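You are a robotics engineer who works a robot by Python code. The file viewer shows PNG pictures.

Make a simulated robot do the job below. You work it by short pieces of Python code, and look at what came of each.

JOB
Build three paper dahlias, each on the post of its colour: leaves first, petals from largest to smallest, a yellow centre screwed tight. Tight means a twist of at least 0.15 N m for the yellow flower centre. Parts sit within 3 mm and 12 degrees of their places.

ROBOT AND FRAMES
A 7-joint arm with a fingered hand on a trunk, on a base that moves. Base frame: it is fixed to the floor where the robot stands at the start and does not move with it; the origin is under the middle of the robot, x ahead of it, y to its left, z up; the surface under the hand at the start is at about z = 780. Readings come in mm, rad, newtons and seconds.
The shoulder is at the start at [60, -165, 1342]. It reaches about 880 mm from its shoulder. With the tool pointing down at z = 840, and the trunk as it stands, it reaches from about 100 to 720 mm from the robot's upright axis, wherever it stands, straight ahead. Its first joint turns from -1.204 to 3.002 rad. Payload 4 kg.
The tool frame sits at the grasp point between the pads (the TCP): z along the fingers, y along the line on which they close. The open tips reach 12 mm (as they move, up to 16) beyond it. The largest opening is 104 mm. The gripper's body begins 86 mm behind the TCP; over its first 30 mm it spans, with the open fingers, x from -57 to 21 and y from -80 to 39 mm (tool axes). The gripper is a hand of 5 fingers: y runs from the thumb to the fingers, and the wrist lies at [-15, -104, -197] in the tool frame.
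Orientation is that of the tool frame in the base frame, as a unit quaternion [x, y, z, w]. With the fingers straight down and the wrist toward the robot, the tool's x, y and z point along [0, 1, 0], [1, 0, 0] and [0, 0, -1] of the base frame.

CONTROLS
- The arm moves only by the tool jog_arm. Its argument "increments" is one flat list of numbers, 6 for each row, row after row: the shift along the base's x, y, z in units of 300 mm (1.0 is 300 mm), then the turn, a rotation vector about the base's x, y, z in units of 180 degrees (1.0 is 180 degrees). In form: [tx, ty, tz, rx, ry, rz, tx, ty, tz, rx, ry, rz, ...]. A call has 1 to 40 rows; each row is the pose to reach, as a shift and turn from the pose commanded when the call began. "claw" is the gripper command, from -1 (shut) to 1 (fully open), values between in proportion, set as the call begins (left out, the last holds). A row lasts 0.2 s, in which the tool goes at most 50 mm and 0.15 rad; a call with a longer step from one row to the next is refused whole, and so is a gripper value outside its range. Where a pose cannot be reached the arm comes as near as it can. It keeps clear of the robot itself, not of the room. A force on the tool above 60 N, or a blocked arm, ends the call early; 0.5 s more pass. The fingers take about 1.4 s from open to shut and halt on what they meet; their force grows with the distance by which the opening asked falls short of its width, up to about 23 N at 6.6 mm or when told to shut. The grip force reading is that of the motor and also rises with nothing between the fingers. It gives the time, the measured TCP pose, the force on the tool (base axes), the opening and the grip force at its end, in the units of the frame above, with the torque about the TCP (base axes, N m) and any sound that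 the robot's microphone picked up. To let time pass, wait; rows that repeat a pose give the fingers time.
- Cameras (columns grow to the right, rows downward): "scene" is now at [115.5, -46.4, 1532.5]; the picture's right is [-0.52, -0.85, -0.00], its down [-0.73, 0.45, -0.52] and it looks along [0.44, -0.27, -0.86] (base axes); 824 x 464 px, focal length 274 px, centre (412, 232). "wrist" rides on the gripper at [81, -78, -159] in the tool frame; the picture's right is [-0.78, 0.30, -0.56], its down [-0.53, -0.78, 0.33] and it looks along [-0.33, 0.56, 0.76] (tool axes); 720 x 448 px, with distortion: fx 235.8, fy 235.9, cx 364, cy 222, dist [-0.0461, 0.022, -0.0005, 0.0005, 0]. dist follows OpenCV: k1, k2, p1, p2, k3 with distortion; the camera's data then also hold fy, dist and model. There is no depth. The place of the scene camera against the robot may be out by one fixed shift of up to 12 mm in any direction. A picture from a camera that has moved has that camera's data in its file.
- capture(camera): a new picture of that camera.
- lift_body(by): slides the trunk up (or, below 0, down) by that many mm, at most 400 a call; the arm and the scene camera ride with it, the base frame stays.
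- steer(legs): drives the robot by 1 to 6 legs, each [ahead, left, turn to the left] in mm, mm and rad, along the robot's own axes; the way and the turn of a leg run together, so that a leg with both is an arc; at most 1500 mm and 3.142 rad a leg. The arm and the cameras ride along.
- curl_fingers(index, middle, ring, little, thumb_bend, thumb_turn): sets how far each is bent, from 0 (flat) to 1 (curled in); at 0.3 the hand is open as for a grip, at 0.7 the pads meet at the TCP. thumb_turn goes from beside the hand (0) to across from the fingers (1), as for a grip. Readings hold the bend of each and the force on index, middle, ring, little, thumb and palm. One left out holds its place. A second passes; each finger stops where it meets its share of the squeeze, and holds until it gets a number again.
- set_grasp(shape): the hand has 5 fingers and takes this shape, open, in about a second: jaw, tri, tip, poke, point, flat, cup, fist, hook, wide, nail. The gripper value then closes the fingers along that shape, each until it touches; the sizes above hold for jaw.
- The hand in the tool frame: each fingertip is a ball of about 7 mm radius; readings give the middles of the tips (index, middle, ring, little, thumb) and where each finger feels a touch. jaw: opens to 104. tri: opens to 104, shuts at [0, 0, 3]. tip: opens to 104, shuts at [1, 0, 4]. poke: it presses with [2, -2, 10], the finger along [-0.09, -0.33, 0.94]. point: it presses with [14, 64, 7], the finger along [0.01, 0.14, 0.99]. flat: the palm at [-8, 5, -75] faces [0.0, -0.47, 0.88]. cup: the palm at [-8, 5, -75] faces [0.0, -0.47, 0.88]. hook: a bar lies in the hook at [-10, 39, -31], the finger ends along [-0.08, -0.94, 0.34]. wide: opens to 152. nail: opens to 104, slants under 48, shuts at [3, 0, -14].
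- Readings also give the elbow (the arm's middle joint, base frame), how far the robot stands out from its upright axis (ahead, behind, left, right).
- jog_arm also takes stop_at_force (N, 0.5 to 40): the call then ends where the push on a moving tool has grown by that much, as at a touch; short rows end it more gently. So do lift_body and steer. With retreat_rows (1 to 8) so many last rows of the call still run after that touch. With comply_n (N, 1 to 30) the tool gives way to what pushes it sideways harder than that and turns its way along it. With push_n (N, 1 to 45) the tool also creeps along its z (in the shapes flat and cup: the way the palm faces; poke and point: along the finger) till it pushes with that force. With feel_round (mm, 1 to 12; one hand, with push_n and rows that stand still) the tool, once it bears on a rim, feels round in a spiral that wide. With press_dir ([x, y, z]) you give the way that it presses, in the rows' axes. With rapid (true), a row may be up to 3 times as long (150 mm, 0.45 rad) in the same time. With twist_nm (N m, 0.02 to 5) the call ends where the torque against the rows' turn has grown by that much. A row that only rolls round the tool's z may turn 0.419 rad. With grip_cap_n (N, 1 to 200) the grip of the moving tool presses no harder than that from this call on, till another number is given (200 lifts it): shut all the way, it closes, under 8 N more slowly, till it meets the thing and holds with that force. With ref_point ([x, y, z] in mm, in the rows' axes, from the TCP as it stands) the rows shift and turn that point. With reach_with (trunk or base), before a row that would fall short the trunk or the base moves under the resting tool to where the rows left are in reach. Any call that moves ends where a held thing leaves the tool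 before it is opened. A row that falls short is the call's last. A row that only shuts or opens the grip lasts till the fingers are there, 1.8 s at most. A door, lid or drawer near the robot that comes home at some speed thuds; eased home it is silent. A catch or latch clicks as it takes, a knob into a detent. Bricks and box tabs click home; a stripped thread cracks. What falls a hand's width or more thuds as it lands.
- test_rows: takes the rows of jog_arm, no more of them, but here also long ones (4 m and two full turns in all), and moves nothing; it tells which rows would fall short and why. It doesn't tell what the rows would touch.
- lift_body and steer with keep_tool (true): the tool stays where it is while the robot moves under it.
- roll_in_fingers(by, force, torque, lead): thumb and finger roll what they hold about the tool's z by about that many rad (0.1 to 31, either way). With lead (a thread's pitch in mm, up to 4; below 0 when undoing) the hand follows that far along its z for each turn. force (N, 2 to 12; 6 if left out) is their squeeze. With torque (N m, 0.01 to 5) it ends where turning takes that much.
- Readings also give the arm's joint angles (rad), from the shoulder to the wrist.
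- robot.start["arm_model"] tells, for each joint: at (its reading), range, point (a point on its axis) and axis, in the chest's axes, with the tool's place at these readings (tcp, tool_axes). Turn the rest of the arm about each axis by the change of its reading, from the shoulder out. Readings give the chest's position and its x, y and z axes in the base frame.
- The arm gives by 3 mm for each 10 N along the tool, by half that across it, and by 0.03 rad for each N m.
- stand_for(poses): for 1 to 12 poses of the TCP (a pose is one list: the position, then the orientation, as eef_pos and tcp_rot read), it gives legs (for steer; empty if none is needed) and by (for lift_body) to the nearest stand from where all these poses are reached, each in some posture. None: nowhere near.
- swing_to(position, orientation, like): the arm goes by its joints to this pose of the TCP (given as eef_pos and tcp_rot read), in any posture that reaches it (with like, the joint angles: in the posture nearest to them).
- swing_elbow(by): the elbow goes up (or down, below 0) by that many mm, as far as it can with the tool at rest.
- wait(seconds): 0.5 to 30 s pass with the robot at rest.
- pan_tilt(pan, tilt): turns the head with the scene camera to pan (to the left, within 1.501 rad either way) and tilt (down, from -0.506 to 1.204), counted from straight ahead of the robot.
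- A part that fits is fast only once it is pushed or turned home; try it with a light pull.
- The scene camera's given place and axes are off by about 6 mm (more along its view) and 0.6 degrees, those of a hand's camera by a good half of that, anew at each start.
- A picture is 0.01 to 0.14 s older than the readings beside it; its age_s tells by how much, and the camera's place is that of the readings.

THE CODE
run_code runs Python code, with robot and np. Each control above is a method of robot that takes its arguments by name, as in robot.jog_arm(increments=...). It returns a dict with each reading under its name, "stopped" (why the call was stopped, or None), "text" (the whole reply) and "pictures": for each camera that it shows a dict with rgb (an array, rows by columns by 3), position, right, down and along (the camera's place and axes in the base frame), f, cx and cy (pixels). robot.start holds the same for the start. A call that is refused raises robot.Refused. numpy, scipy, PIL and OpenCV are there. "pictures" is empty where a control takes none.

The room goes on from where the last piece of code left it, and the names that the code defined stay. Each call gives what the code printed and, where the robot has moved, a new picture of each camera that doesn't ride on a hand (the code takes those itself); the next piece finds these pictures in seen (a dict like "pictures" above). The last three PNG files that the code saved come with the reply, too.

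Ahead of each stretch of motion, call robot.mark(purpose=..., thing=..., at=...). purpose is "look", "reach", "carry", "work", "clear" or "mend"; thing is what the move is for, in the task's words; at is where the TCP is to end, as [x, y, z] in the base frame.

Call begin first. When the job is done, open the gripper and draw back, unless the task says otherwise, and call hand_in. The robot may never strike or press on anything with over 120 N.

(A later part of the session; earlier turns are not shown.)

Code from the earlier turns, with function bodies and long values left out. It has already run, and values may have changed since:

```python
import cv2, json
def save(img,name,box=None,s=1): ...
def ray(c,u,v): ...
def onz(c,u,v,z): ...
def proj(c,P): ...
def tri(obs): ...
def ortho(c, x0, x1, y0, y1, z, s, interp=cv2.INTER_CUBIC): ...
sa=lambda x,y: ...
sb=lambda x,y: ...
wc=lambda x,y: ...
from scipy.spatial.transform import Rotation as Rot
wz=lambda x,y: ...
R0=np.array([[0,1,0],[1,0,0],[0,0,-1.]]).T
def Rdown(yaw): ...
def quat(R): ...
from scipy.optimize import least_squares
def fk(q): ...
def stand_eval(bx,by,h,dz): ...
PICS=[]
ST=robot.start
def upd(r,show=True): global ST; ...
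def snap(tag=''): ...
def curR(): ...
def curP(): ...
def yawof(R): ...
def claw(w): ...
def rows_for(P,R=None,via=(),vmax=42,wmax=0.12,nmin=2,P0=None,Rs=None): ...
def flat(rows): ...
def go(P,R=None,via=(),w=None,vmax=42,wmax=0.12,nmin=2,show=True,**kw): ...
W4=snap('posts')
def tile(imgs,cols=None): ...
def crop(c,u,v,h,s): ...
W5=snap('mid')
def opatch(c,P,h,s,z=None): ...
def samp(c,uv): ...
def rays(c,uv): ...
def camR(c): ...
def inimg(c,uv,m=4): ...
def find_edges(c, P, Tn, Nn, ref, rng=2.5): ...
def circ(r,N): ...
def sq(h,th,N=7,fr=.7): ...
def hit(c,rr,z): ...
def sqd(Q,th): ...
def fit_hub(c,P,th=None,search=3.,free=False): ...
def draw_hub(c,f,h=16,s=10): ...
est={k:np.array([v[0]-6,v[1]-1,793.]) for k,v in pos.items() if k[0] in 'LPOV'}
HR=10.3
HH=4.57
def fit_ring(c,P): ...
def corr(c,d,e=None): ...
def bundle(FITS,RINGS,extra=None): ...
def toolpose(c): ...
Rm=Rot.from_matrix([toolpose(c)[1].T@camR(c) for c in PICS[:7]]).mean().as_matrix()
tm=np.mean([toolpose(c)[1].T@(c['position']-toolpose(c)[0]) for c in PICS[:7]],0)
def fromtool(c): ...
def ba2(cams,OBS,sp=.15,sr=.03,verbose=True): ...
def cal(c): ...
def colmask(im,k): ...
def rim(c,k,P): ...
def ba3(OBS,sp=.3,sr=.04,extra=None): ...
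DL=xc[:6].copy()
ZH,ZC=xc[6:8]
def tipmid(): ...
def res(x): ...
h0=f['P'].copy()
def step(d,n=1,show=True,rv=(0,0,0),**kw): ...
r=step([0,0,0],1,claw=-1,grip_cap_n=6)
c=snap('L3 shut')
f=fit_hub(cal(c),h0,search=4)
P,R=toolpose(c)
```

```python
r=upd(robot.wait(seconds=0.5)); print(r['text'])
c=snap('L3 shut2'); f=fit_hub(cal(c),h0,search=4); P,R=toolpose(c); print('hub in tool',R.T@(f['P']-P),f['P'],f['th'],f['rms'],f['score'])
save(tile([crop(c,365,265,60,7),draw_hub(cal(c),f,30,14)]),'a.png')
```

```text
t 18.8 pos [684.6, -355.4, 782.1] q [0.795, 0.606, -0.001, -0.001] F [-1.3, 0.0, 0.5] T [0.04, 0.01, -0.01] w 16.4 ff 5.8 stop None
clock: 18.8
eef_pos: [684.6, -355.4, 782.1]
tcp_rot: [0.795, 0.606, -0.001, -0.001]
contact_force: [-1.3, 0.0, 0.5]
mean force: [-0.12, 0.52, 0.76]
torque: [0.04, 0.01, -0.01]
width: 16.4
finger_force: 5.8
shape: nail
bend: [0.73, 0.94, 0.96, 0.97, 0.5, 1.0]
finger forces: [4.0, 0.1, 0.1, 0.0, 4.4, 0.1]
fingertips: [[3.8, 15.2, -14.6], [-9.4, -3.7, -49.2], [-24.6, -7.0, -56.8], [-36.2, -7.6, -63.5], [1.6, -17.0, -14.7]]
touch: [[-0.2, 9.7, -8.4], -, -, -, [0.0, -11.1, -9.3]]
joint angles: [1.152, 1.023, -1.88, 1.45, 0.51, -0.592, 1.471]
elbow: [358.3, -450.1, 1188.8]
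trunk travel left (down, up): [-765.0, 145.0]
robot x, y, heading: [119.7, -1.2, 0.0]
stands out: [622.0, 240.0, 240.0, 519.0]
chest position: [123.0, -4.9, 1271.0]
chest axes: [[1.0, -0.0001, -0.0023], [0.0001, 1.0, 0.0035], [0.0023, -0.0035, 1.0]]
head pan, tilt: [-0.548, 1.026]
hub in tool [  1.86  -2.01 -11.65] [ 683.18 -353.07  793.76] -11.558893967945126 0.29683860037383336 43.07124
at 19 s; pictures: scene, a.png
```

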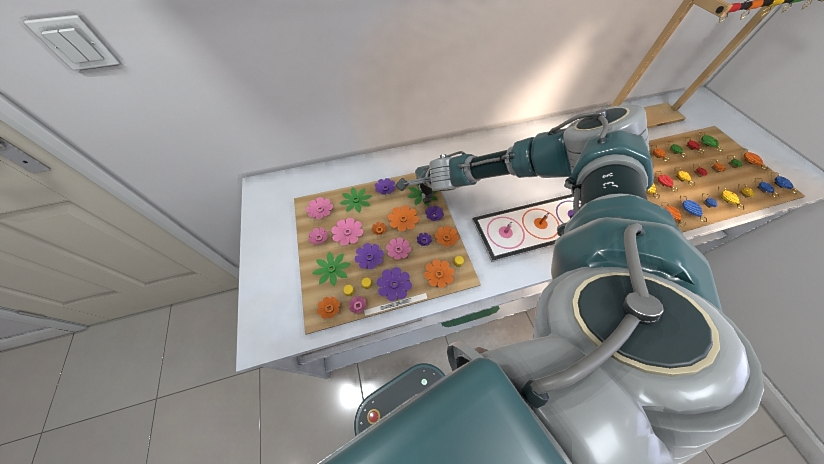

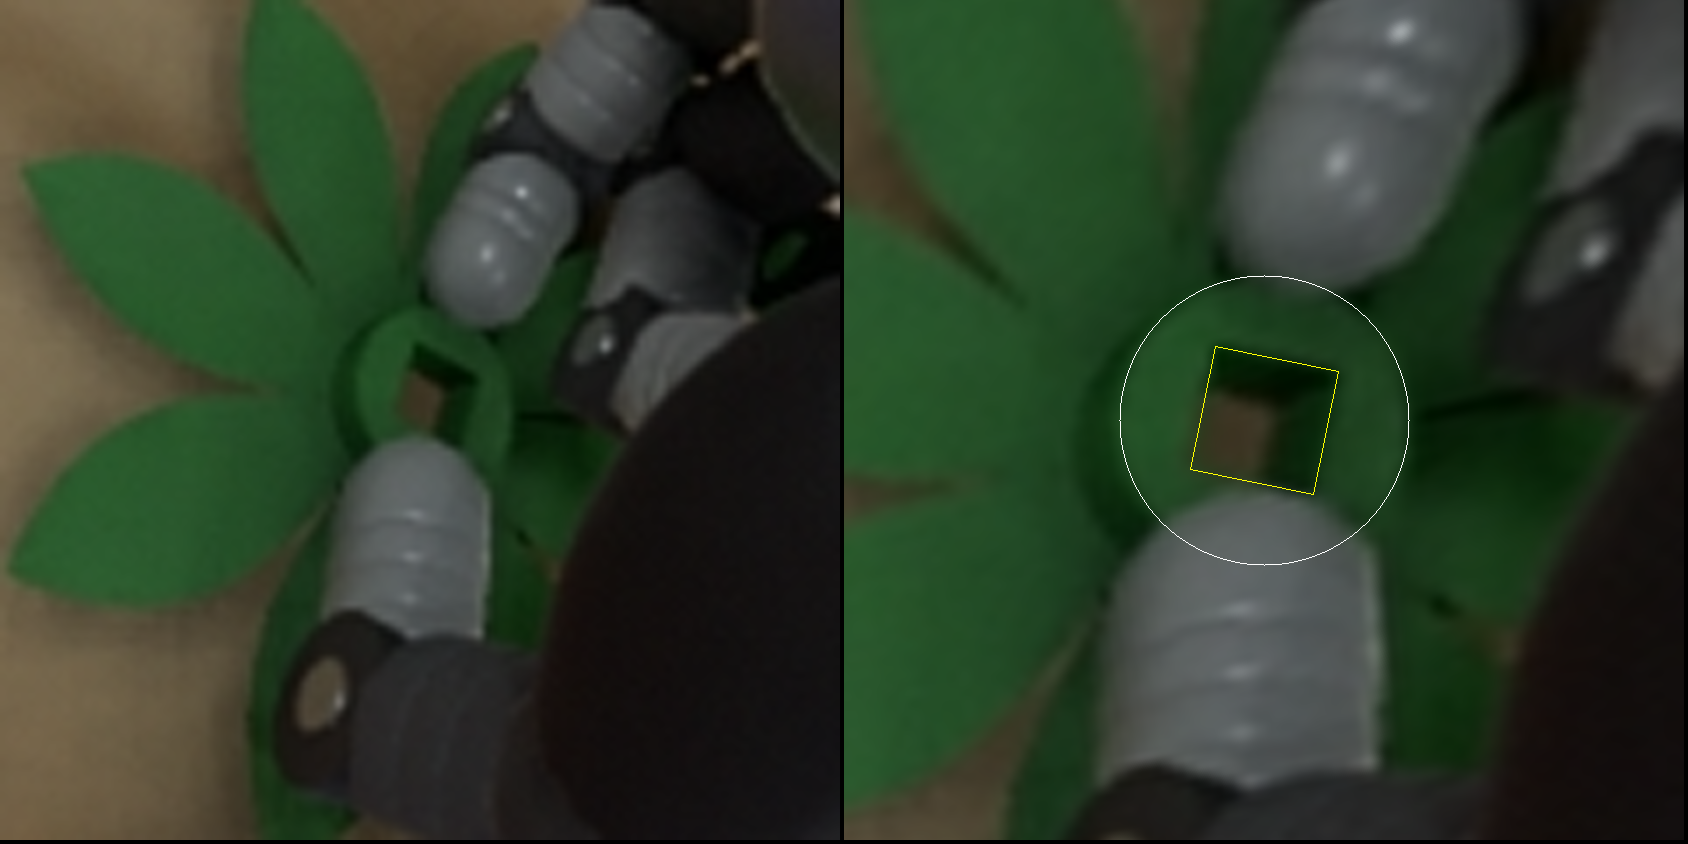

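```python
robot.mark(purpose='carry',thing='leaves to the purple post',at=[380,-698,790])
cprev=c
r=upd(robot.jog_arm(increments=flat([[0,0,z/300,0,0,0] for z in (4,12,24,40,55,62)]))); print(r['text'])
c=snap('L3 lifted')
save(tile([crop(cprev,350,265,75,5.5),crop(c,350,265,75,5.5)]),'a.png')
```

```text
t 20.6 pos [683.7, -354.8, 845.7] q [0.795, 0.606, -0.001, -0.001] F [0.8, 0.4, 0.1] T [-0.01, -0.01, 0.01] w 14.0 ff 6.0 stop None
clock: 20.6
eef_pos: [683.7, -354.8, 845.7]
tcp_rot: [0.795, 0.606, -0.001, -0.001]
contact_force: [0.8, 0.4, 0.1]
torque: [-0.01, -0.01, 0.01]
width: 14.0
finger_force: 6.0
shape: nail
bend: [0.73, 1.0, 1.0, 1.0, 0.5, 1.0]
finger forces: [6.5, 0.0, 0.0, 0.0, 6.7, 0.1]
fingertips: [[2.3, 13.3, -12.8], [-8.5, -2.3, -57.5], [-25.0, -4.1, -66.0], [-37.2, -5.3, -68.7], [1.6, -16.2, -14.0]]
touch: [[0.5, 9.2, -8.2], -, -, -, [-1.2, -10.6, -6.4]]
joint angles: [1.267, 1.121, -1.861, 1.6, 0.635, -0.693, 1.339]
elbow: [335.4, -465.8, 1218.9]
joints allow a turn about the tool's z of: [2.618, -0.349]
trunk travel left (down, up): [-765.0, 145.0]
robot x, y, heading: [119.7, -1.2, 0.0]
stands out: [622.0, 240.0, 240.0, 537.0]
chest position: [122.9, -5.0, 1271.0]
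chest axes: [[1.0, -0.0001, -0.0022], [0.0001, 1.0, 0.0037], [0.0022, -0.0037, 1.0]]
head pan, tilt: [-0.548, 1.026]
at 21 s; pictures: scene, a.png
```

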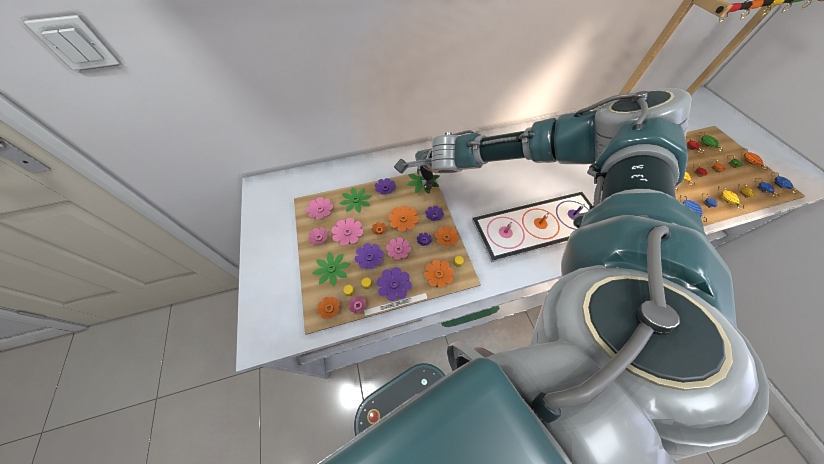

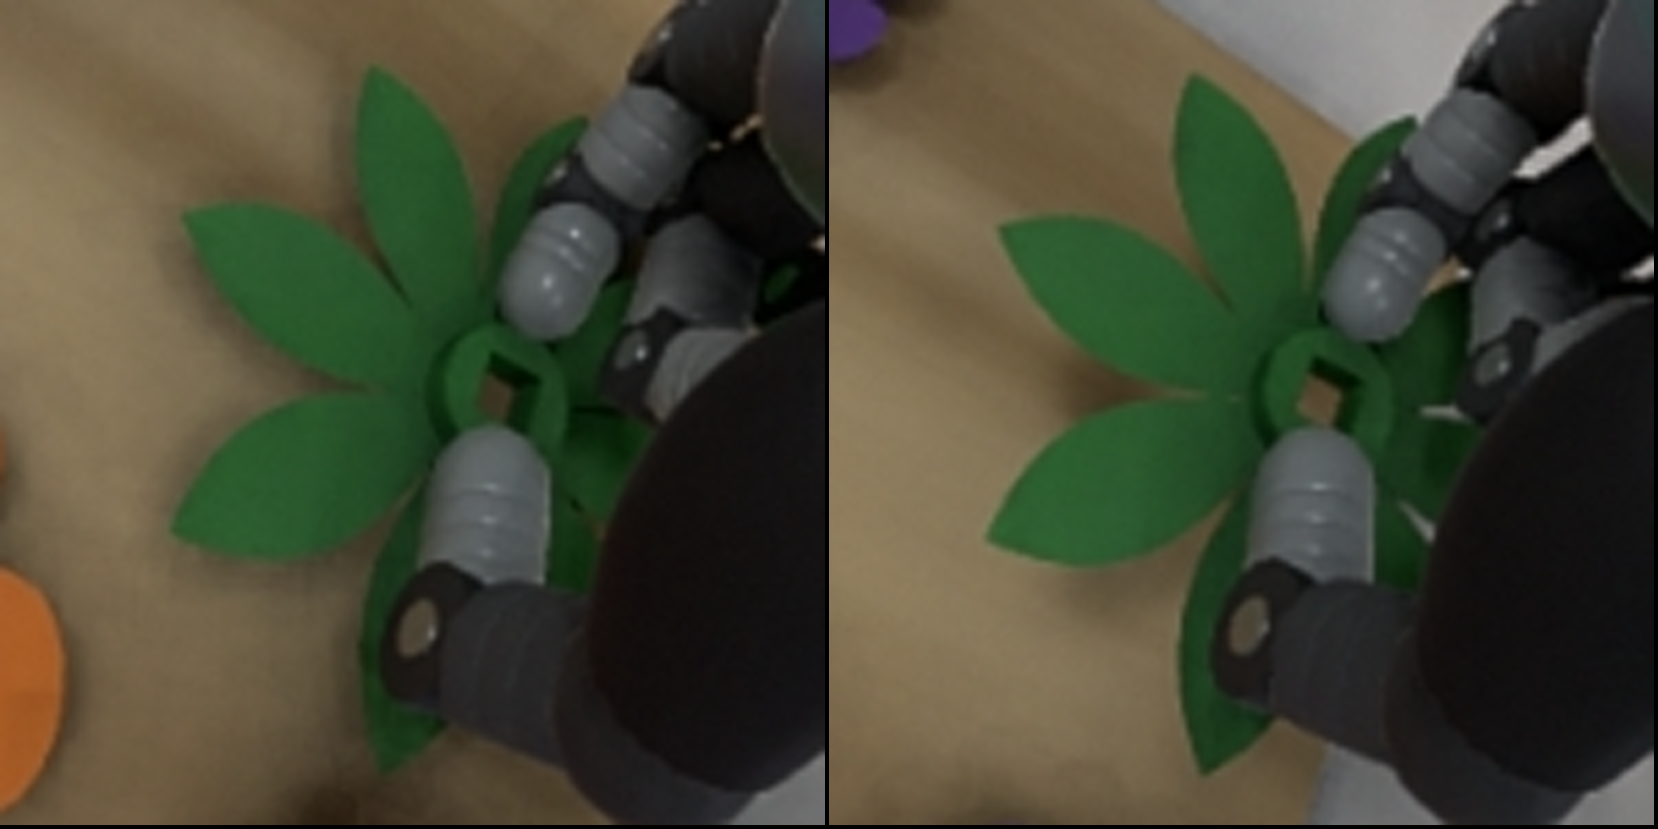

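```python
HUBH=5.5
RAD={0:51.2,1:46.3,2:40.3,3:34.3,4:28,5:22}; RIM={0:-2.6,1:1.2,2:3.7,3:6.3,4:7.2,5:7.0}
def size(k): return 0 if k[0]=='L' else int(k[1])
def conez(sz,r): return -4.7+(RIM[sz]+4.7)*(r-10)/(RAD[sz]-10)   # relative to hub top
def backcone(c,uv,P,sz):
    rr=rays(c,uv); d=rr@camR(c).T; o=np.array(c['position']); z=np.full(len(uv),P[2]+RIM[sz])
    for it in range(25):
        Q=o+d*((z-o[2])/d[:,2])[:,None]; r_=np.linalg.norm(Q[:,:2]-P[:2],axis=1); z=.5*z+.5*(P[2]+conez(sz,r_))
    return Q-P
def outline_pts(c,k,P):
    sz=size(k); uv=proj(c,P+circ(RAD[sz]+4,24)[0]+[0,0,RIM[sz]]); x0,y0=np.maximum(uv.min(0).astype(int)-3,0); x1,y1=uv.max(0).astype(int)+4
    s=4; im=cv2.resize(c['rgb'][y0:y1,x0:x1],None,fx=s,fy=s,interpolation=cv2.INTER_CUBIC)
    m=colmask(im,k[0]).astype(np.uint8)
    cnt=max(cv2.findContours(m,cv2.RETR_EXTERNAL,cv2.CHAIN_APPROX_NONE)[0],key=len)[:,0]
    uv=(cnt+.5)/s-.5+[x0,y0]; uv=uv[inimg(c,uv,3)]
    return backcone(c,uv,P,sz)
import matplotlib; matplotlib.use('Agg'); import matplotlib.pyplot as plt
fig,ax=plt.subplots(2,4,figsize=(18,9)); ax=ax.ravel()
for i,(ci,k) in enumerate([(5,'L3'),(6,'O1'),(2,'V1'),(2,'O2'),(6,'V3'),(5,'V4'),(2,'V5'),(0,'P5')]):
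    cc=cal(PICS[ci]); f=fit_hub(cc,est[k],search=3); Q=outline_pts(cc,k,f['P'])
    r_=np.linalg.norm(Q[:,:2],axis=1); a=np.arctan2(Q[:,1],Q[:,0]); m=r_>.9*RAD[size(k)]
    ph=np.angle(np.sum(np.exp(8j*a[m])*(r_[m]-.9*RAD[size(k)])))/8
    b=(a-ph+np.pi/8)%(np.pi/4)-np.pi/8
    ax[i].plot(r_*np.cos(b),r_*np.sin(b),'.',ms=1); ax[i].set_aspect('equal'); ax[i].grid(); ax[i].set_xlim(8,54); ax[i].set_title(f"{k} ph {np.degrees(ph):.1f} th {f['th']:.1f}")
plt.tight_layout(); plt.savefig('a.png')
```

```text
Traceback (most recent call last):
  File "code25", line 17, in <module>
    import matplotlib; matplotlib.use('Agg'); import matplotlib.pyplot as plt
    ^^^^^^^^^^^^^^^^^
ModuleNotFoundError: No module named 'matplotlib'
at 21 s; pictures: none, as the robot has not moved
```

```python
ims=[];FOLD={}
for i,(ci,k) in enumerate([(5,'L3'),(6,'O1'),(2,'V1'),(2,'O2'),(6,'V3'),(5,'V4'),(2,'V5'),(0,'P5')]):
    cc=cal(PICS[ci]); f=fit_hub(cc,est[k],search=3); Q=outline_pts(cc,k,f['P'])
    r_=np.linalg.norm(Q[:,:2],axis=1); a=np.arctan2(Q[:,1],Q[:,0]); m=r_>.9*RAD[size(k)]
    ph=np.angle(np.sum(np.exp(8j*a[m])*(r_[m]-.9*RAD[size(k)])))/8
    b=(a-ph+np.pi/8)%(np.pi/4)-np.pi/8
    FOLD[k]=np.c_[r_*np.cos(b),r_*np.sin(b)]
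    im=np.full((400,440,3),255,np.uint8)
    for g_ in range(10,60,10): cv2.line(im,((g_-10)*10,0),((g_-10)*10,400),(200,200,200))
    for g_ in range(-20,21,10): cv2.line(im,(0,200+g_*10),(440,200+g_*10),(200,200,200))
    for x,y in FOLD[k]: cv2.circle(im,(int((x-10)*10),int(200-y*10)),1,(0,0,200),-1)
    cv2.putText(im,f"{k} ph {np.degrees(ph):.1f} th {f['th']:.1f}",(5,20),0,.6,(0,0,0),1); ims.append(im)
save(tile(ims,4),'a.png')
```

```text
at 21 s; pictures: a.png
```

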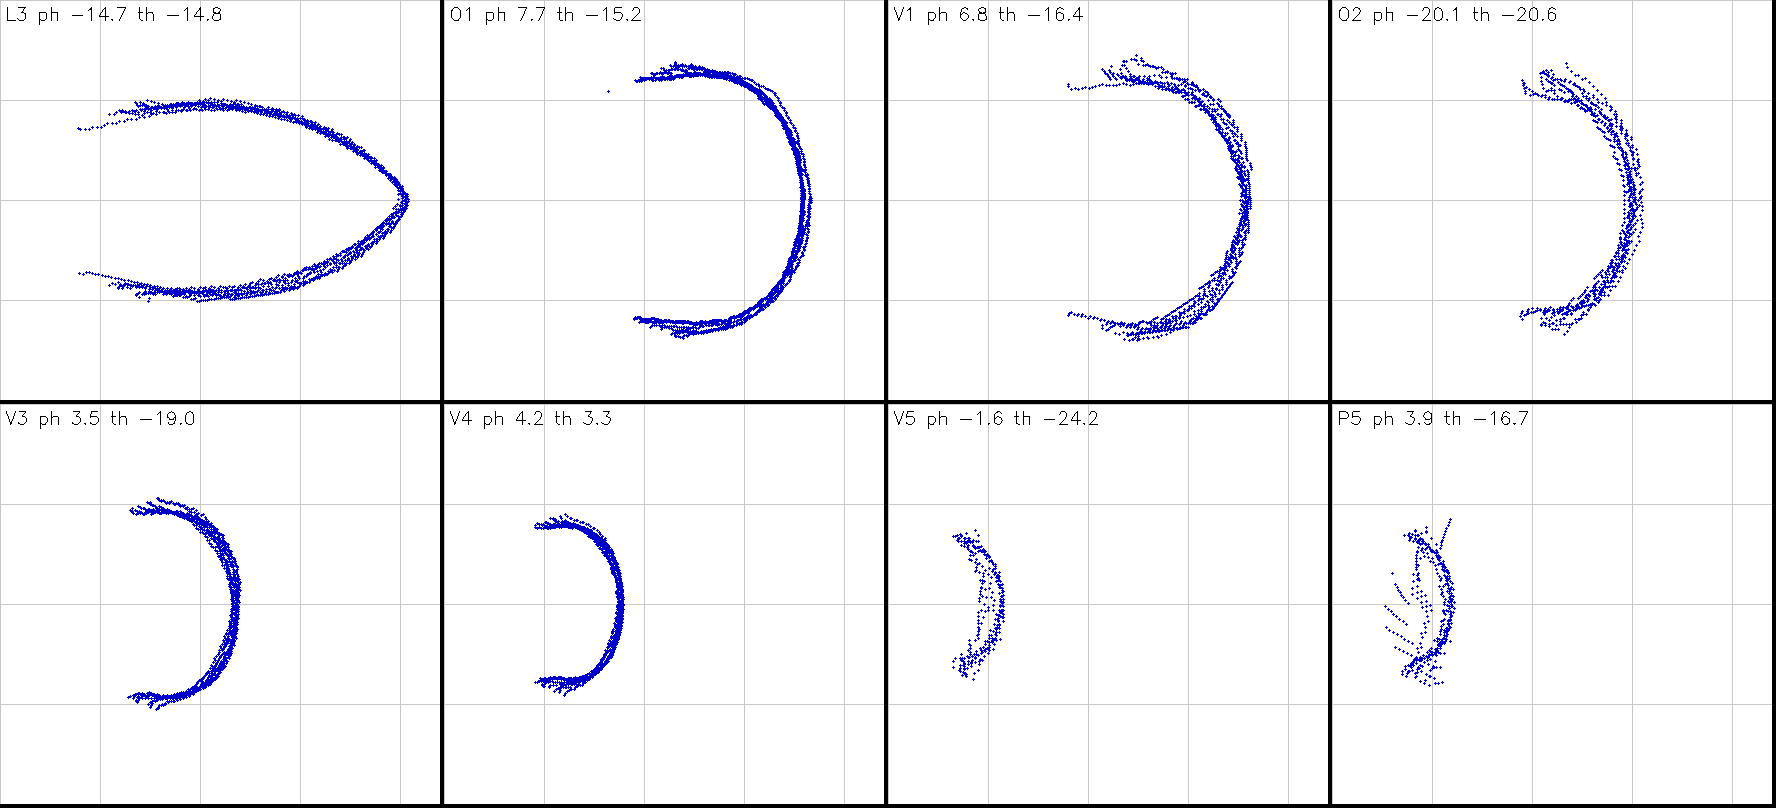

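```python
def make_outline(F,sz):
    cx=RAD[sz]*(.62 if sz==0 else .76); psi=np.abs(np.arctan2(F[:,1],F[:,0]-cx)); rho=np.hypot(F[:,0]-cx,F[:,1])
    if sz==0:
        xs=np.linspace(26,49,9); co=np.polyfit(F[F[:,0]>23,0],np.abs(F[F[:,0]>23,1]),4); pts=np.c_[xs,np.polyval(co,xs)]; tn=np.c_[-np.ones(9),-np.polyval(np.polyder(co),xs)]
        pts=np.r_[pts,pts*[1,-1]]; tn=np.r_[tn,tn*[-1,1]]
    else:
        m=psi<1.5; A=np.stack([psi[m]**(2*i) for i in range(4)],1)
        co=least_squares(lambda x:A@x-rho[m],[8,0,0,0],loss='soft_l1',f_scale=.2).x
        g=np.linspace(-1.15,1.15,11); ff=lambda g:np.c_[cx+np.polyval(co[::-1],g*g)*np.cos(g),np.polyval(co[::-1],g*g)*np.sin(g)]
        pts=ff(g); tn=ff(g+.01)-ff(g-.01)
    tn/=np.linalg.norm(tn,axis=1)[:,None]; nn=np.c_[tn[:,1],-tn[:,0]]
    lift=lambda p_:np.c_[p_,conez(sz,np.linalg.norm(p_,axis=1))]
    P=lift(pts); T_=lift(pts+tn*.1)-P; N_=lift(pts+nn*.1)-P
    Rs=[Rot.from_euler('z',45*i+22.5*(sz%2),degrees=True) for i in range(8)]
    return [np.concatenate([R_.apply(A_) for R_ in Rs]) for A_ in (P,T_*10,N_*10)]
OUT={0:make_outline(FOLD['L3'],0),1:make_outline(FOLD['O1'],1),2:make_outline(FOLD['O2'],2),3:make_outline(FOLD['V3'],3),4:make_outline(FOLD['V4'],4),5:make_outline(FOLD['V4']*(21.8/27.8),5)}
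def camat(c,P,R):
    c2=dict(c); R2=R@Rm; c2.update(position=np.array(P)+R@tm,right=R2[:,0],down=R2[:,1],along=R2[:,2]); return corr(c2,DL)
def hand(c): return camat(c,np.zeros(3),R0)     # frame: origin TCP, x = tool y, y = tool x, z up
def poseR(x): return Rot.from_rotvec(np.radians([x[4],x[5],0])).as_matrix()@Rot.from_euler('z',x[3],degrees=True).as_matrix()
def ispart(col,k):
    return colmask(np.clip(col,0,255).astype(np.uint8)[None],k[0])[0] 
def fit_part(c,k,x0,sig=(5,5,.7,20,5,5),its=(4,3,2,1.5,1.5),usehub=True,useout=True,occl=None):
    x0=np.array(x0,float); x=x0.copy(); sz=size(k); sig=np.array(sig,float)
    pc,tc,nc=circ(HR,40); ps,ts,ns=sq(HH,0)
    for rg in its:
        R=poseR(x); MP=[];E=[];Wt=[];NN=[];kind=[]
        ref=np.median(samp(c,proj(c,x[:3]+circ(8.3,16)[0]@R.T)),0)
        sets=([(pc,tc,nc,0),(ps,ts,ns,1)] if usehub else [])+([(*OUT[sz],2)] if useout else [])
        for P_,T_,N_,kd in sets:
            Pw=x[:3]+P_@R.T; Tw=T_@R.T; Nw=N_@R.T
            uv=proj(c,Pw); t=proj(c,Pw+.1*Tw)-uv; t/=np.linalg.norm(t,axis=1)[:,None]; m=np.c_[-t[:,1],t[:,0]]; m*=np.sign((m*(proj(c,Pw+.1*Nw)-uv)).sum(1))[:,None]
            rf=ref if kd<2 else samp(c,uv-m*(rg+.8))[:,None,:]
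            e,g,s=find_edges(c,Pw,Tw,Nw,rf,min(rg,2) if kd<2 else rg)
            w_=np.clip((g-3)/10,0,1)*ispart(samp(c,e-m*1.5),k)
            if kd<2: 
                if kd==0: w_=w_*ispart(samp(c,e+m*1.5),k)*.7
            if occl is not None: w_=w_*~occl(c,Pw)
            MP.append(P_);E.append(e);Wt.append(w_);NN.append(m);kind+= [kd]*len(e)
        MP,E,Wt,NN=map(np.concatenate,(MP,E,Wt,NN)); kind=np.array(kind)
        def res(y): return np.r_[Wt*((proj(c,y[:3]+MP@poseR(y).T)-E)*NN).sum(1)/.35,(y-x0)/sig]
        o=least_squares(res,x,loss='cauchy',f_scale=max(1,rg-.8)); x=o.x
    rs=o.fun[:-6]*.35; good=(Wt>.3)&(abs(rs)<.6)
    return dict(x=x,k=k,n=[int((good&(kind==j)).sum()) for j in range(3)],rms=round(float(np.sqrt(np.mean(rs[good]**2))),2),E=E,good=good,W=Wt)
def draw_part(c,f,h=70,s=6):
    x=f['x'];R=poseR(x); uv0=np.round(proj(c,x[:3])[0]).astype(int); im=crop(c,*uv0,h,s).copy()
    tp=lambda uv:((uv-uv0+h+.5)*s).astype(int)
    for P_ in (circ(HR,40)[0],sq(HH,0,7,1)[0],OUT[size(f['k'])][0]):
        for q in tp(proj(c,x[:3]+P_@R.T)): cv2.circle(im,tuple(map(int,q)),1,(255,255,0),-1)
    for q in tp(f['E'][(f['W']>.3)&~f['good']]): cv2.circle(im,tuple(map(int,q)),2,(255,0,0),-1)
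    return im
ims=[]
for c_ in PICS[-4:]:
    f=fit_part(hand(c_),'L',[-1,1.8,11.8,2,0,0]); print(c_['tag'],f['x'],f['n'],f['rms']); ims.append(draw_part(hand(c_),f,70,6))
save(tile(ims[-2:]),'a.png')
```

```text
L3 touch [-1.31  2.74 13.76  0.96  0.56 -0.11] [40, 28, 69] 0.21
L3 shut [-1.46  2.91 13.96  0.96  0.77 -0.07] [35, 28, 74] 0.2
L3 shut2 [-3.14  2.88 13.68  1.58  0.64  0.08] [25, 25, 78] 0.21
L3 lifted [-3.33  2.92 12.29  1.72 -2.96 -1.56] [25, 22, 77] 0.19
at 21 s; pictures: a.png
```

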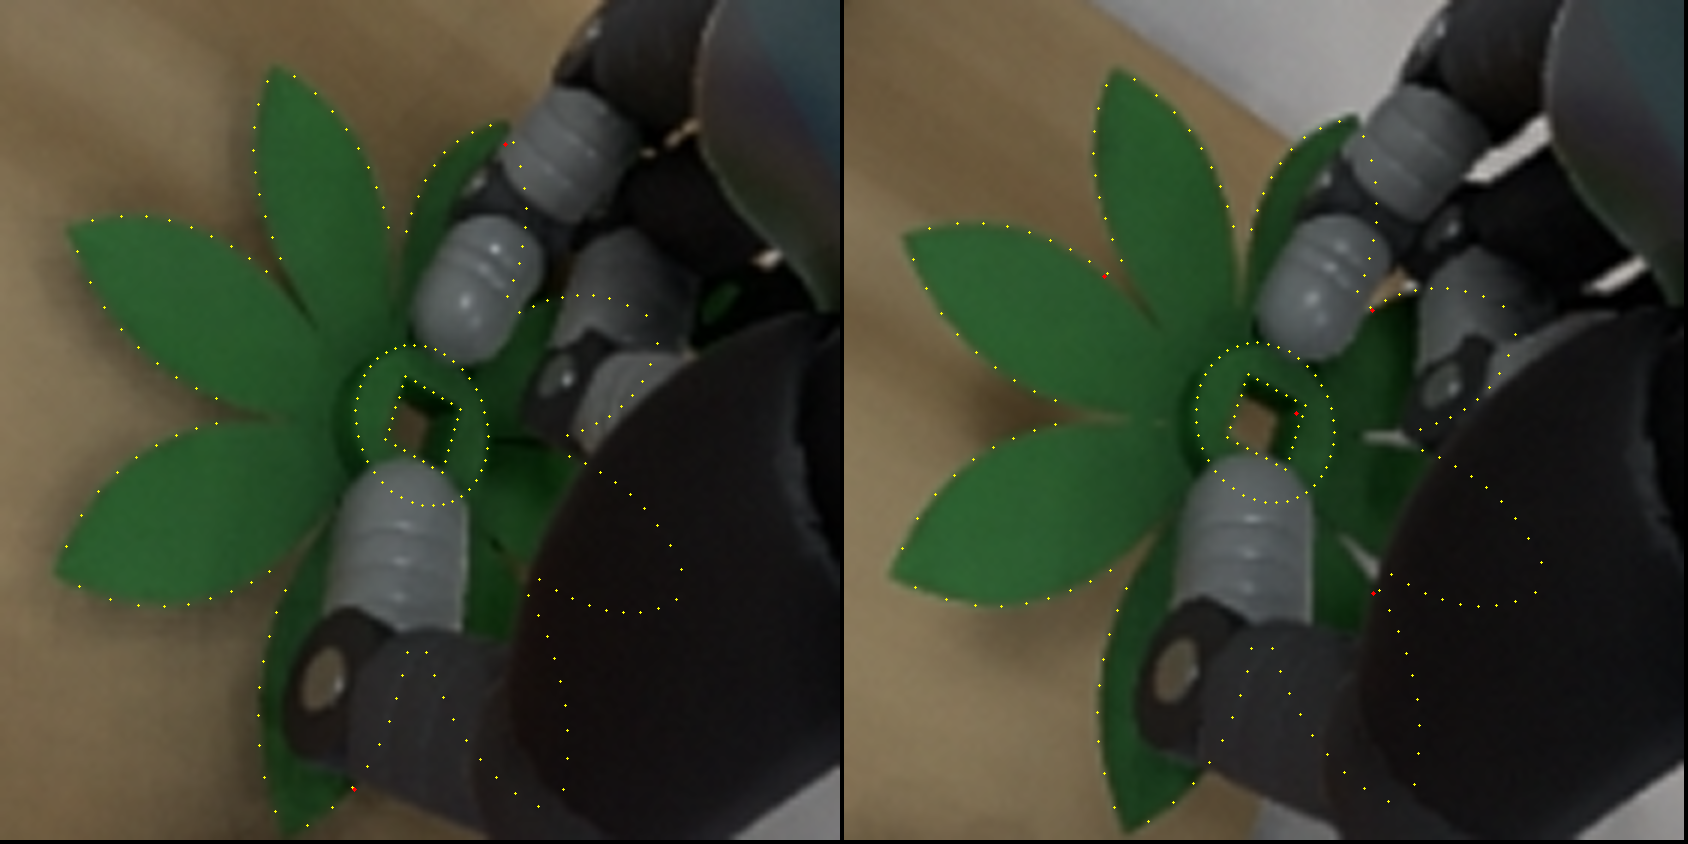

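```python
OUT0={k:[a.copy() for a in v] for k,v in OUT.items()}
def dil(sz,d): OUT[sz]=[OUT0[sz][0]+d*OUT0[sz][2],OUT0[sz][1],OUT0[sz][2]]
def zerr(ci,k,P,th):
    cc=cal(PICS[ci]); h=fit_hub(cc,P,search=3); f=fit_part(cc,k,[*h['P'],h['th'],0,0],sig=(5,5,10,20,.5,.5),its=(2,1.5,1.5)); return round(f['x'][2]-ZH,2),f['n'][2],f['rms']
tags={c_['tag']:i for i,c_ in enumerate(PICS)}; print(tags)
for d in (0,.15,.3):
    for s_ in OUT0: dil(s_,d)
    print(d,'L',[zerr(tags[t],'L3',h0,-14) for t in ('L3 b','L3 down','L3 touch')],zerr(5,'L3',est['L3'],-14),zerr(6,'L2',est['L2'],-14))
    print('  1',[zerr(i,'O1',est['O1'],0) for i in (6,8,10,11,12)],'\n  3',[zerr(i,'V3',est['V3'],0) for i in (6,8,10,11,12)],'4',zerr(5,'V4',est['V4'],0))
```

```text
{'start': 0, 'steered': 1, 'lowered': 2, 'nail open': 3, 'posts': 4, 'mid': 5, 'over L3': 6, 'over L3 again': 7, 'L3 low': 8, 'L3 low again': 9, 'L3 b': 10, 'L3 down': 11, 'L3 touch': 12, 'L3 shut': 13, 'L3 shut2': 14, 'L3 lifted': 15}
0 L [(np.float64(0.89), 84, 0.2), (np.float64(1.75), 78, 0.21), (np.float64(1.96), 69, 0.2)] (np.float64(2.39), 143, 0.23) (np.float64(1.71), 124, 0.25)
  1 [(np.float64(-0.27), 63, 0.14), (np.float64(-0.15), 46, 0.17), (np.float64(-0.85), 88, 0.14), (np.float64(0.47), 87, 0.16), (np.float64(0.43), 88, 0.18)] 
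  3 [(np.float64(1.75), 85, 0.22), (np.float64(1.02), 86, 0.27), (np.float64(0.32), 87, 0.26), (np.float64(1.69), 87, 0.27), (np.float64(1.36), 87, 0.29)] 4 (np.float64(2.29), 88, 0.18)
0.15 L [(np.float64(-0.05), 83, 0.2), (np.float64(0.96), 79, 0.22), (np.float64(1.16), 69, 0.21)] (np.float64(0.83), 141, 0.22) (np.float64(0.22), 119, 0.25)
  1 [(np.float64(-0.97), 63, 0.15), (np.float64(-0.58), 44, 0.16), (np.float64(-1.41), 88, 0.15), (np.float64(-0.07), 88, 0.18), (np.float64(-0.1), 88, 0.19)] 
  3 [(np.float64(0.73), 85, 0.21), (np.float64(0.25), 86, 0.27), (np.float64(-0.47), 87, 0.26), (np.float64(0.94), 88, 0.26), (np.float64(0.65), 87, 0.27)] 4 (np.float64(0.83), 88, 0.17)
0.3 L [(np.float64(-0.94), 83, 0.21), (np.float64(0.18), 78, 0.23), (np.float64(0.34), 67, 0.22)] (np.float64(-0.73), 137, 0.21) (np.float64(-1.17), 117, 0.27)
  1 [(np.float64(-1.68), 63, 0.18), (np.float64(-0.99), 44, 0.18), (np.float64(-1.98), 88, 0.17), (np.float64(-0.61), 88, 0.19), (np.float64(-0.62), 86, 0.19)] 
  3 [(np.float64(-0.28), 84, 0.2), (np.float64(-0.51), 86, 0.26), (np.float64(-1.24), 87, 0.25), (np.float64(0.18), 88, 0.25), (np.float64(-0.1), 87, 0.26)] 4 (np.float64(-0.62), 88, 0.16)
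at 21 s; pictures: none, as the robot has not moved
```

```python
for s_,d in {0:.25,1:0,2:.1,3:.27,4:.25,5:.2}.items(): dil(s_,d)
CMD=[np.array([684.3,-355.2,844.2]),Rdown(-15.2)]
def run_rows(rows,show=True,**kw):
    rows=np.asarray(rows,float).reshape(-1,6)
    r=upd(robot.jog_arm(increments=flat(rows),**kw),show)
    if r['stopped'] or kw.get('push_n') or kw.get('comply_n'):
        d=rows[-1,:3]*300
        if r['stopped'] and 'row\'s line' in r['stopped'] and np.linalg.norm(d)>0:
            pts=np.r_[[np.zeros(3)],rows[:,:3]*300]; dense=np.concatenate([np.linspace(a,b,50) for a,b in zip(pts[:-1],pts[1:])])
            j=np.argmin(np.abs(CMD[0][2]+dense[:,2]-curP()[2])+.05*np.linalg.norm(CMD[0]+dense-curP(),axis=1)); CMD[0]=CMD[0]+dense[j]
            CMD[1]=Rot.from_rotvec(rows[min(j//50,len(rows)-1),3:]*np.pi).as_matrix()@CMD[1]
        else: CMD[0]=curP(); CMD[1]=curR()
    else:
        CMD[0]=CMD[0]+rows[-1,:3]*300; CMD[1]=Rot.from_rotvec(rows[-1,3:]*np.pi).as_matrix()@CMD[1]
    if show: print('   reading - commanded',curP()-CMD[0],np.degrees(Rot.from_matrix(curR()@CMD[1].T).as_rotvec()))
    for ln in r['text'].split('\n'):
        if any(s in ln.lower() for s in ('sound','heard','thud','click','crack','short','left the')): print('   !!',ln)
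    return r
def go(P,R=None,via=(),w=None,vmax=42,wmax=0.12,nmin=2,show=True,hold=0,**kw):
    rows=rows_for(P,R,via,vmax,wmax,nmin,CMD[0],CMD[1])
    if hold: rows=np.r_[rows,np.repeat(rows[-1:],hold,0)]
    if w is not None: kw['claw']=claw(w)
    return run_rows(rows,show,**kw)
def step(d,n=1,show=True,rv=(0,0,0),**kw):
    s=np.arange(1,n+1)[:,None]/n
    return run_rows(np.hstack([s*np.array(d)/300,s*np.array(rv)/180]),show,**kw)
def snap(tag=''):
    c=dict(robot.capture(camera='wrist')['pictures']['wrist'])
    c['tag']=tag; c['st']={k:v for k,v in ST.items() if k not in('pictures','text','arm_model')}; c['cmd']=(CMD[0].copy(),CMD[1].copy())
    PICS.append(c); return c
def mark(purpose,thing,at): robot.mark(purpose=purpose,thing=thing,at=[round(float(x),1) for x in at])
PA=float(np.degrees(np.arctan2(*(est['pP']-est['pV'])[[1,0]]))-90); print('post angle',PA,[est[k] for k in('pP','pO','pV')])
def tcp_for(x,hubtop,ang):
    Rh=Rot.from_euler('z',ang,degrees=True).as_matrix()@poseR(x).T
    return np.array(hubtop)-Rh@x[:3], Rh@R0
inh=fit_part(hand(PICS[-1]),'L',[-2.5,2,11,2,-3,-1]); print(inh['x'])
T,RT=tcp_for(inh['x'],[*est['pV'][:2],841+8+5.5],PA); print(T,yawof(RT))
via=[(CMD[0]+T)/2+[0,0,18]]
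print(robot.test_rows(increments=flat(rows_for(T,RT,via,P0=CMD[0],Rs=CMD[1])))['text'])
mark('carry','leaves to the purple post',T-[0,0,54])
r=go(T,RT,via)
c=snap('L3 over pV'); save(c['rgb'],'a.png',None,2)
```

```text
post angle -14.968193101596256 [array([ 439.59, -481.21,  794.45]), array([ 410.67, -589.34,  794.45]), array([ 381.7 , -697.74,  794.45])]
[-2.66  2.2  11.05  1.69 -3.03 -1.41]
[ 383.53 -699.97  843.29] -16.622355779848498
every row is in reach
fingertips at the last pose, as now bent (base frame): [[398.0, -703.0, 856.0], [379.0, -712.0, 900.0], [373.0, -727.0, 908.0], [368.0, -739.0, 911.0], [369.0, -695.0, 857.0]]
t 24.8 pos [383.0, -699.6, 841.6] q [0.803, 0.595, 0.012, -0.026] F [-0.3, 1.4, -0.5] T [0.01, 0.01, -0.03] w 14.0 ff 5.3 stop None
   reading - commanded [-0.53  0.37 -1.69] [-0.09  0.21 -0.26]
at 25 s; pictures: scene, a.png
```

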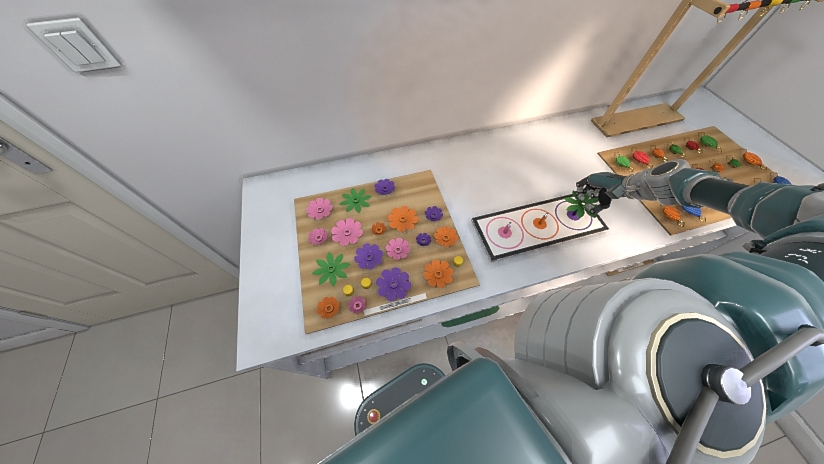

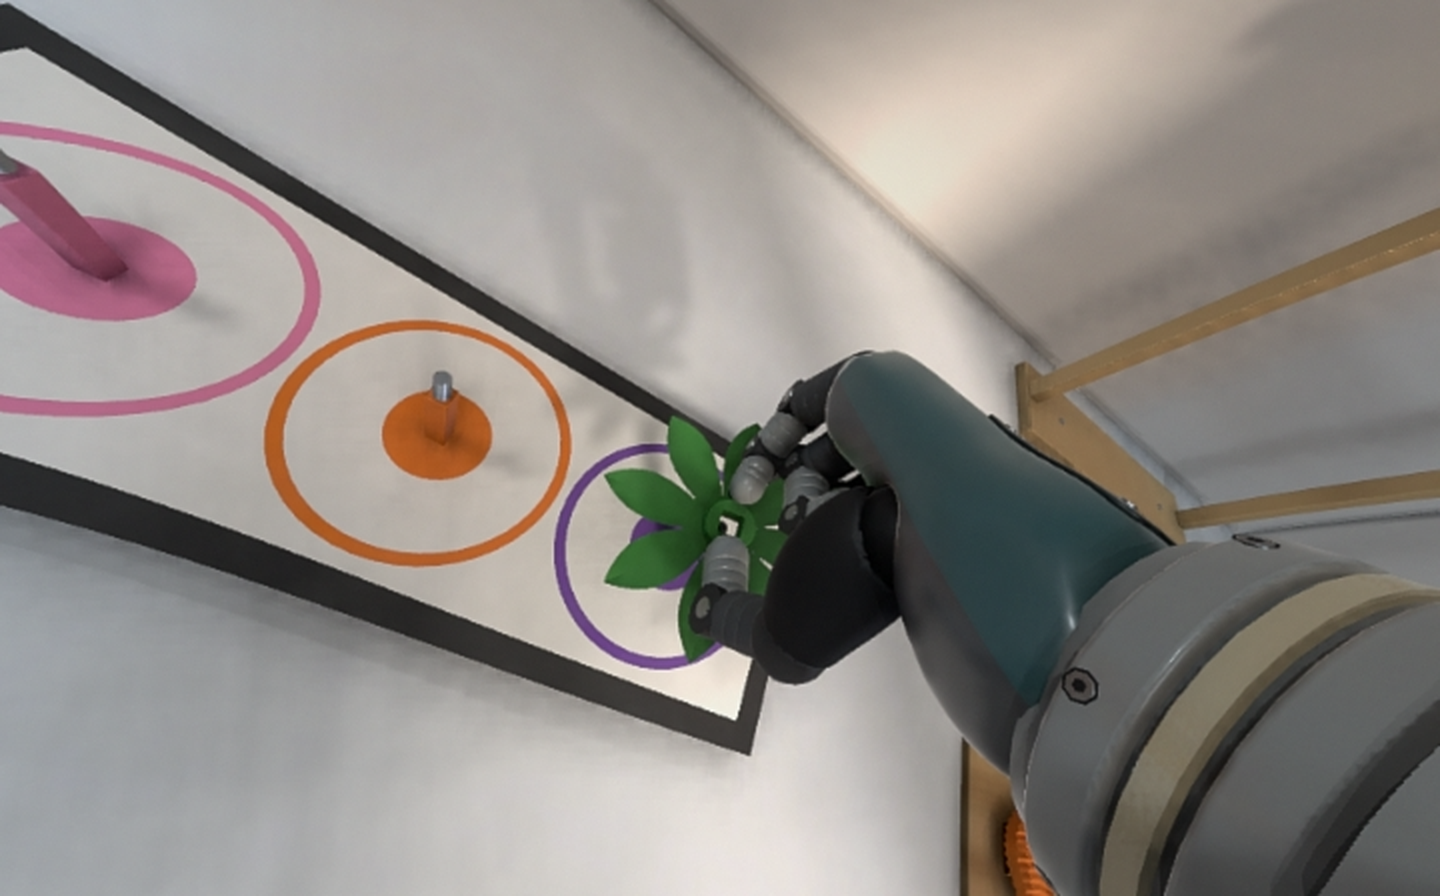

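```python
CO=(est['pP']+est['pO']+est['pV'])/3; Rc=Rot.from_euler('z',PA,degrees=True).as_matrix()
POST={'P':CO+Rc@[0,112,0],'O':CO.copy(),'V':CO+Rc@[0,-112,0]}
CARD=np.array([53.9,49.2,19.8,58.,172.,70.,184.,0.])
def card_model(p_):
    P=[];T_=[];N_=[];kd=[]
    for b in (112,0,-112):
        for j,(r_,sg) in enumerate(((p_[0],-1),(p_[1],1),(p_[2],-1))):
            a,t,nn=circ(r_,48 if j<2 else 24); P.append(a+[0,b,0]);T_.append(t);N_.append(sg*nn);kd+=[j]*len(a)
    for j,(ha,hb,sg,dz) in enumerate(((p_[3],p_[4],1,0),)):
        for s_ in (1,-1):
            g=np.linspace(-.97,.97,50); P.append(np.c_[0*g+s_*ha,g*hb,0*g+dz]);T_.append(np.tile([0,1.,0],(50,1)));N_.append(np.tile([s_*sg,0,0.],(50,1)));kd+=[3+j]*50
            g=np.linspace(-.92,.92,18); P.append(np.c_[g*ha,0*g+s_*hb,0*g+dz]);T_.append(np.tile([1.,0,0],(18,1)));N_.append(np.tile([0,s_*sg,0.],(18,1)));kd+=[3+j]*18
    P,T_,N_=[np.concatenate(a)@Rc.T for a in (P,T_,N_)]
    return P+CO,T_,N_,np.array(kd)
def posed(c,P0,R0_,e): return camat(c,P0+e[:3],Rot.from_rotvec(np.radians(e[3:6])).as_matrix()@R0_)
def prior_pose(c):
    P,R=toolpose(c)
    if 'cmd' in c: P=(P+c['cmd'][0])/2; R=Rot.from_matrix([R,c['cmd'][1]]).mean().as_matrix()
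    return P,R
def locate(c,freecard=False,its=(3,2,1.5,1.5)):
    P0,R0_=prior_pose(c); x=np.r_[np.zeros(6),CARD[:5]]
    for rg in its:
        cc=posed(c,P0,R0_,x); Pm,Tm,Nm,kd=card_model(x[6:])
        uv=proj(cc,Pm); t=proj(cc,Pm+.1*Tm)-uv; t/=np.linalg.norm(t,axis=1)[:,None]; m=np.c_[-t[:,1],t[:,0]]; m*=np.sign((m*(proj(cc,Pm+.1*Nm)-uv)).sum(1))[:,None]
        ref=samp(cc,uv-m*(rg+1.2))
        e,g,s=find_edges(cc,Pm,Tm,Nm,ref[:,None,:],rg)
        wh=samp(cc,e-m*2.2); col=samp(cc,e+m*1.6)
        ok=(wh.min(1)>85)&(np.ptp(wh,axis=1)<.22*wh.max(1))&np.where(kd<3,(np.ptp(col,axis=1)>25)&(col[:,1]<col[:,0]),col.max(1)<.6*wh.max(1))
        D=(Pm-cc['position'])@camR(cc); ok&=(D[:,2]>20)&(np.hypot(D[:,0],D[:,1])/D[:,2]<2.0)
        w_=np.clip((g-6)/12,0,1)*ok/np.maximum(1,s/1.3)
        def res(y):
            Q=card_model(y[6:])[0] if freecard else Pm
            return np.r_[w_*((proj(posed(c,P0,R0_,y),Q)-e)*m).sum(1)/.4,y[:3]/1.,y[3:6]/.2,(y[6:]-CARD[:5])*(.05 if freecard else 100)]
        o=least_squares(res,x,loss='cauchy',f_scale=max(.8,rg-.8)); x=o.x
    rs=o.fun[:len(w_)]*.4; good=(w_>.2)&(abs(rs)<.5)
    return dict(cam=posed(c,P0,R0_,x),P=P0+x[:3],R=Rot.from_rotvec(np.radians(x[3:6])).as_matrix()@R0_,e=x,n=[int((good&(kd==j)).sum()) for j in range(4)],rms=round(float(np.sqrt(np.mean(rs[good]**2))),3),E=e,good=good,W=w_)
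cc=camat(c,*prior_pose(c))
for q in [(27,46),(737,719),(8,3),(750,755)]: print(Rc.T@(onz(cc,*wc(*q),ZC)-CO))
for q in [(128,253),(700,826),(118,218),(709,858)]: print(Rc.T@(onz(cal(W4),*wc(*q),ZC)-CO))
save(tile([crop(c,220,203,24,14),crop(c,36,108,36,9),crop(c,364,262,20,16)]),'a.png')
```

```text
[ 59.22 173.82   0.  ]
[ -59.63 -173.      0.  ]
[ 70.37 185.5    0.  ]
[ -71.77 -184.61    0.  ]
[ 61.16 173.21   0.  ]
[ -60.13 -174.63    0.  ]
[ 72.34 185.1    0.  ]
[ -71.78 -185.37    0.  ]
at 25 s; pictures: none, as the robot has not moved
```

```python
CARD[3:5]=60,174
for c_ in (W4,W5,c):
    L_=locate(c_,True); print(c_['tag'],L_['e'],L_['n'],L_['rms'])
save(tile([crop(c,220,203,24,12),crop(c,32,108,36,8),crop(c,364,262,18,16)]),'a.png')
```

```text
posts [ -0.18  -0.47  -0.6    0.07  -0.02   0.02  53.88  49.12  19.83  60.21 173.11] [121, 122, 66, 100] 0.101
mid [ -0.69   0.6    0.18   0.16   0.03  -0.04  53.83  49.05  19.79  60.15 173.08] [51, 49, 10, 61] 0.093
L3 over pV [  0.21  -0.94  -0.08   0.09   0.01  -0.17  53.89  49.08  19.85  60.14 173.19] [104, 101, 42, 80] 0.103
at 25 s; pictures: a.png
```

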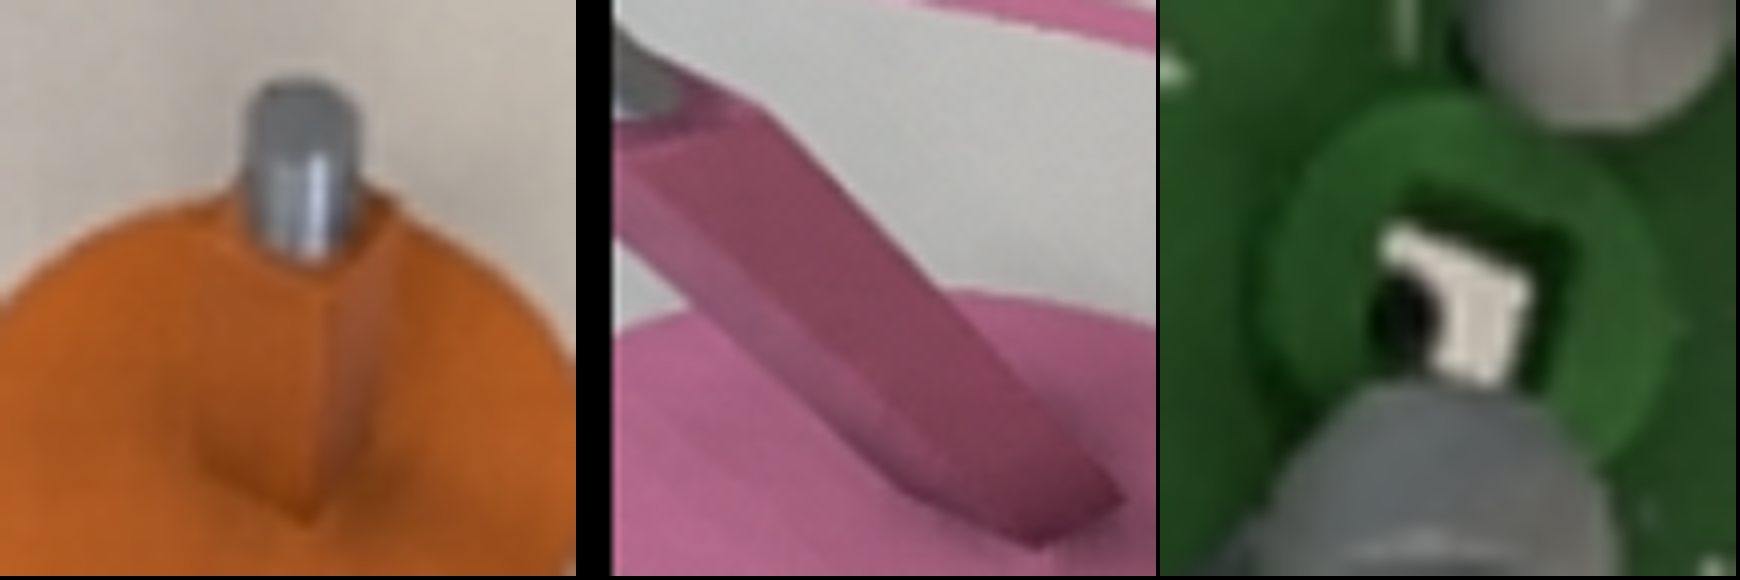

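```python
CARD[:5]=53.88,49.1,19.83,60.17,173.15
L_=locate(c); cc=L_['cam']; L4=locate(W4); c4=L4['cam']
o_=lambda x,y:(220-24+(x+.5)/12-.5,203-24+(y+.5)/12-.5)
p_=lambda x,y:(32-36+(x-580+.5)/8-.5,108-36+(y+.5)/8-.5)
p4=lambda x,y:(66-32+(x+.5)/9-.5,212-32+(y+.5)/9-.5)
obs=[(cc,'O',o_(300,119),(0,0,2)),(cc,'O',o_(323,288),(-1,-1,1)),(cc,'O',o_(398,213),(1,-1,1)),(cc,'O',o_(190,232),(-1,1,1)),(cc,'O',o_(310,525),(-1,-1,0)),
(cc,'P',p_(765,107),(1,-1,1)),(cc,'P',p_(1040,548),(-1,-1,0)),(cc,'P',p_(1125,497),(1,-1,0)),(c4,'P',p4(113,138),(0,0,2)),(c4,'P',p4(452,448),(-1,-1,0)),(c4,'P',p4(532,380),(1,-1,0)),(c4,'P',p4(80,222),(-1,1,1)),(c4,'P',p4(325,200),(1,-1,1))]
def res(x):
    R_=Rot.from_euler('z',PA+x[3],degrees=True).as_matrix()
    return np.concatenate([proj(cam,POST[k]+R_@[a*x[0],b*x[0],[0,x[1],x[2]][j]])[0]-uv for cam,k,uv,(a,b,j) in obs])
o=least_squares(res,[4,33,45,0],loss='soft_l1',f_scale=.5); print(o.x,o.fun)
PH,PS,PT=o.x[:3]
def draw_post(cam,k,h,s,rs=3.3):
    uv0=np.round(proj(cam,POST[k]+[0,0,25])[0]).astype(int); im=crop(cam,*uv0,h,s).copy(); tp=lambda uv:((uv-uv0+h+.5)*s).astype(np.int32)
    q=np.array([[1,1,0],[1,-1,0],[-1,-1,0],[-1,1,0]])*PH@Rc.T
    for P_ in (q,q+[0,0,PS],circ(rs,24)[0]+[0,0,PS],circ(rs-.8,24)[0]+[0,0,PT]): cv2.polylines(im,[tp(proj(cam,POST[k]+P_))],True,(0,255,0),1)
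    return im
save(tile([draw_post(cc,'O',24,12),draw_post(c4,'P',32,9),draw_post(cc,'V',32,9)]),'a.png')
f=fit_part(hand(c),'L',inh['x'],sig=(3,3,.5,10,5,5)); print(f['x'],f['n'],f['rms'])
def world_part(L_,x):
    Rh=L_['R']@R0.T; Rp=Rh@poseR(x); top=L_['P']+Rh@x[:3]
    return top, top-HUBH*Rp[:,2], float(np.degrees(np.arctan2(Rp[1,0],Rp[0,0]))), np.degrees(Rp[:2,2])
top,bot,ang,tl=world_part(L_,f['x']); print(top-POST['V'],bot-POST['V'],ang-PA,tl)
```

```text
[ 3.7  39.55 52.67  1.9 ] [ 0.26 -0.5   0.27  0.62 -0.21 -1.27  0.56  0.03  0.01 -0.1  -0.87 -0.08 -0.16  0.44  0.2   0.19  0.2   0.12 -0.21  0.3  -0.03  0.24  0.08  0.54
  1.46  0.67]
[ -2.73   2.7   10.73   2.79 -13.42  -0.16] [26, 21, 65] 0.27
[ 0.   -0.33 58.87] [-0.41 -1.24 53.46] 0.7956118394474885 [4.27 9.5 ]
at 25 s; pictures: a.png
```

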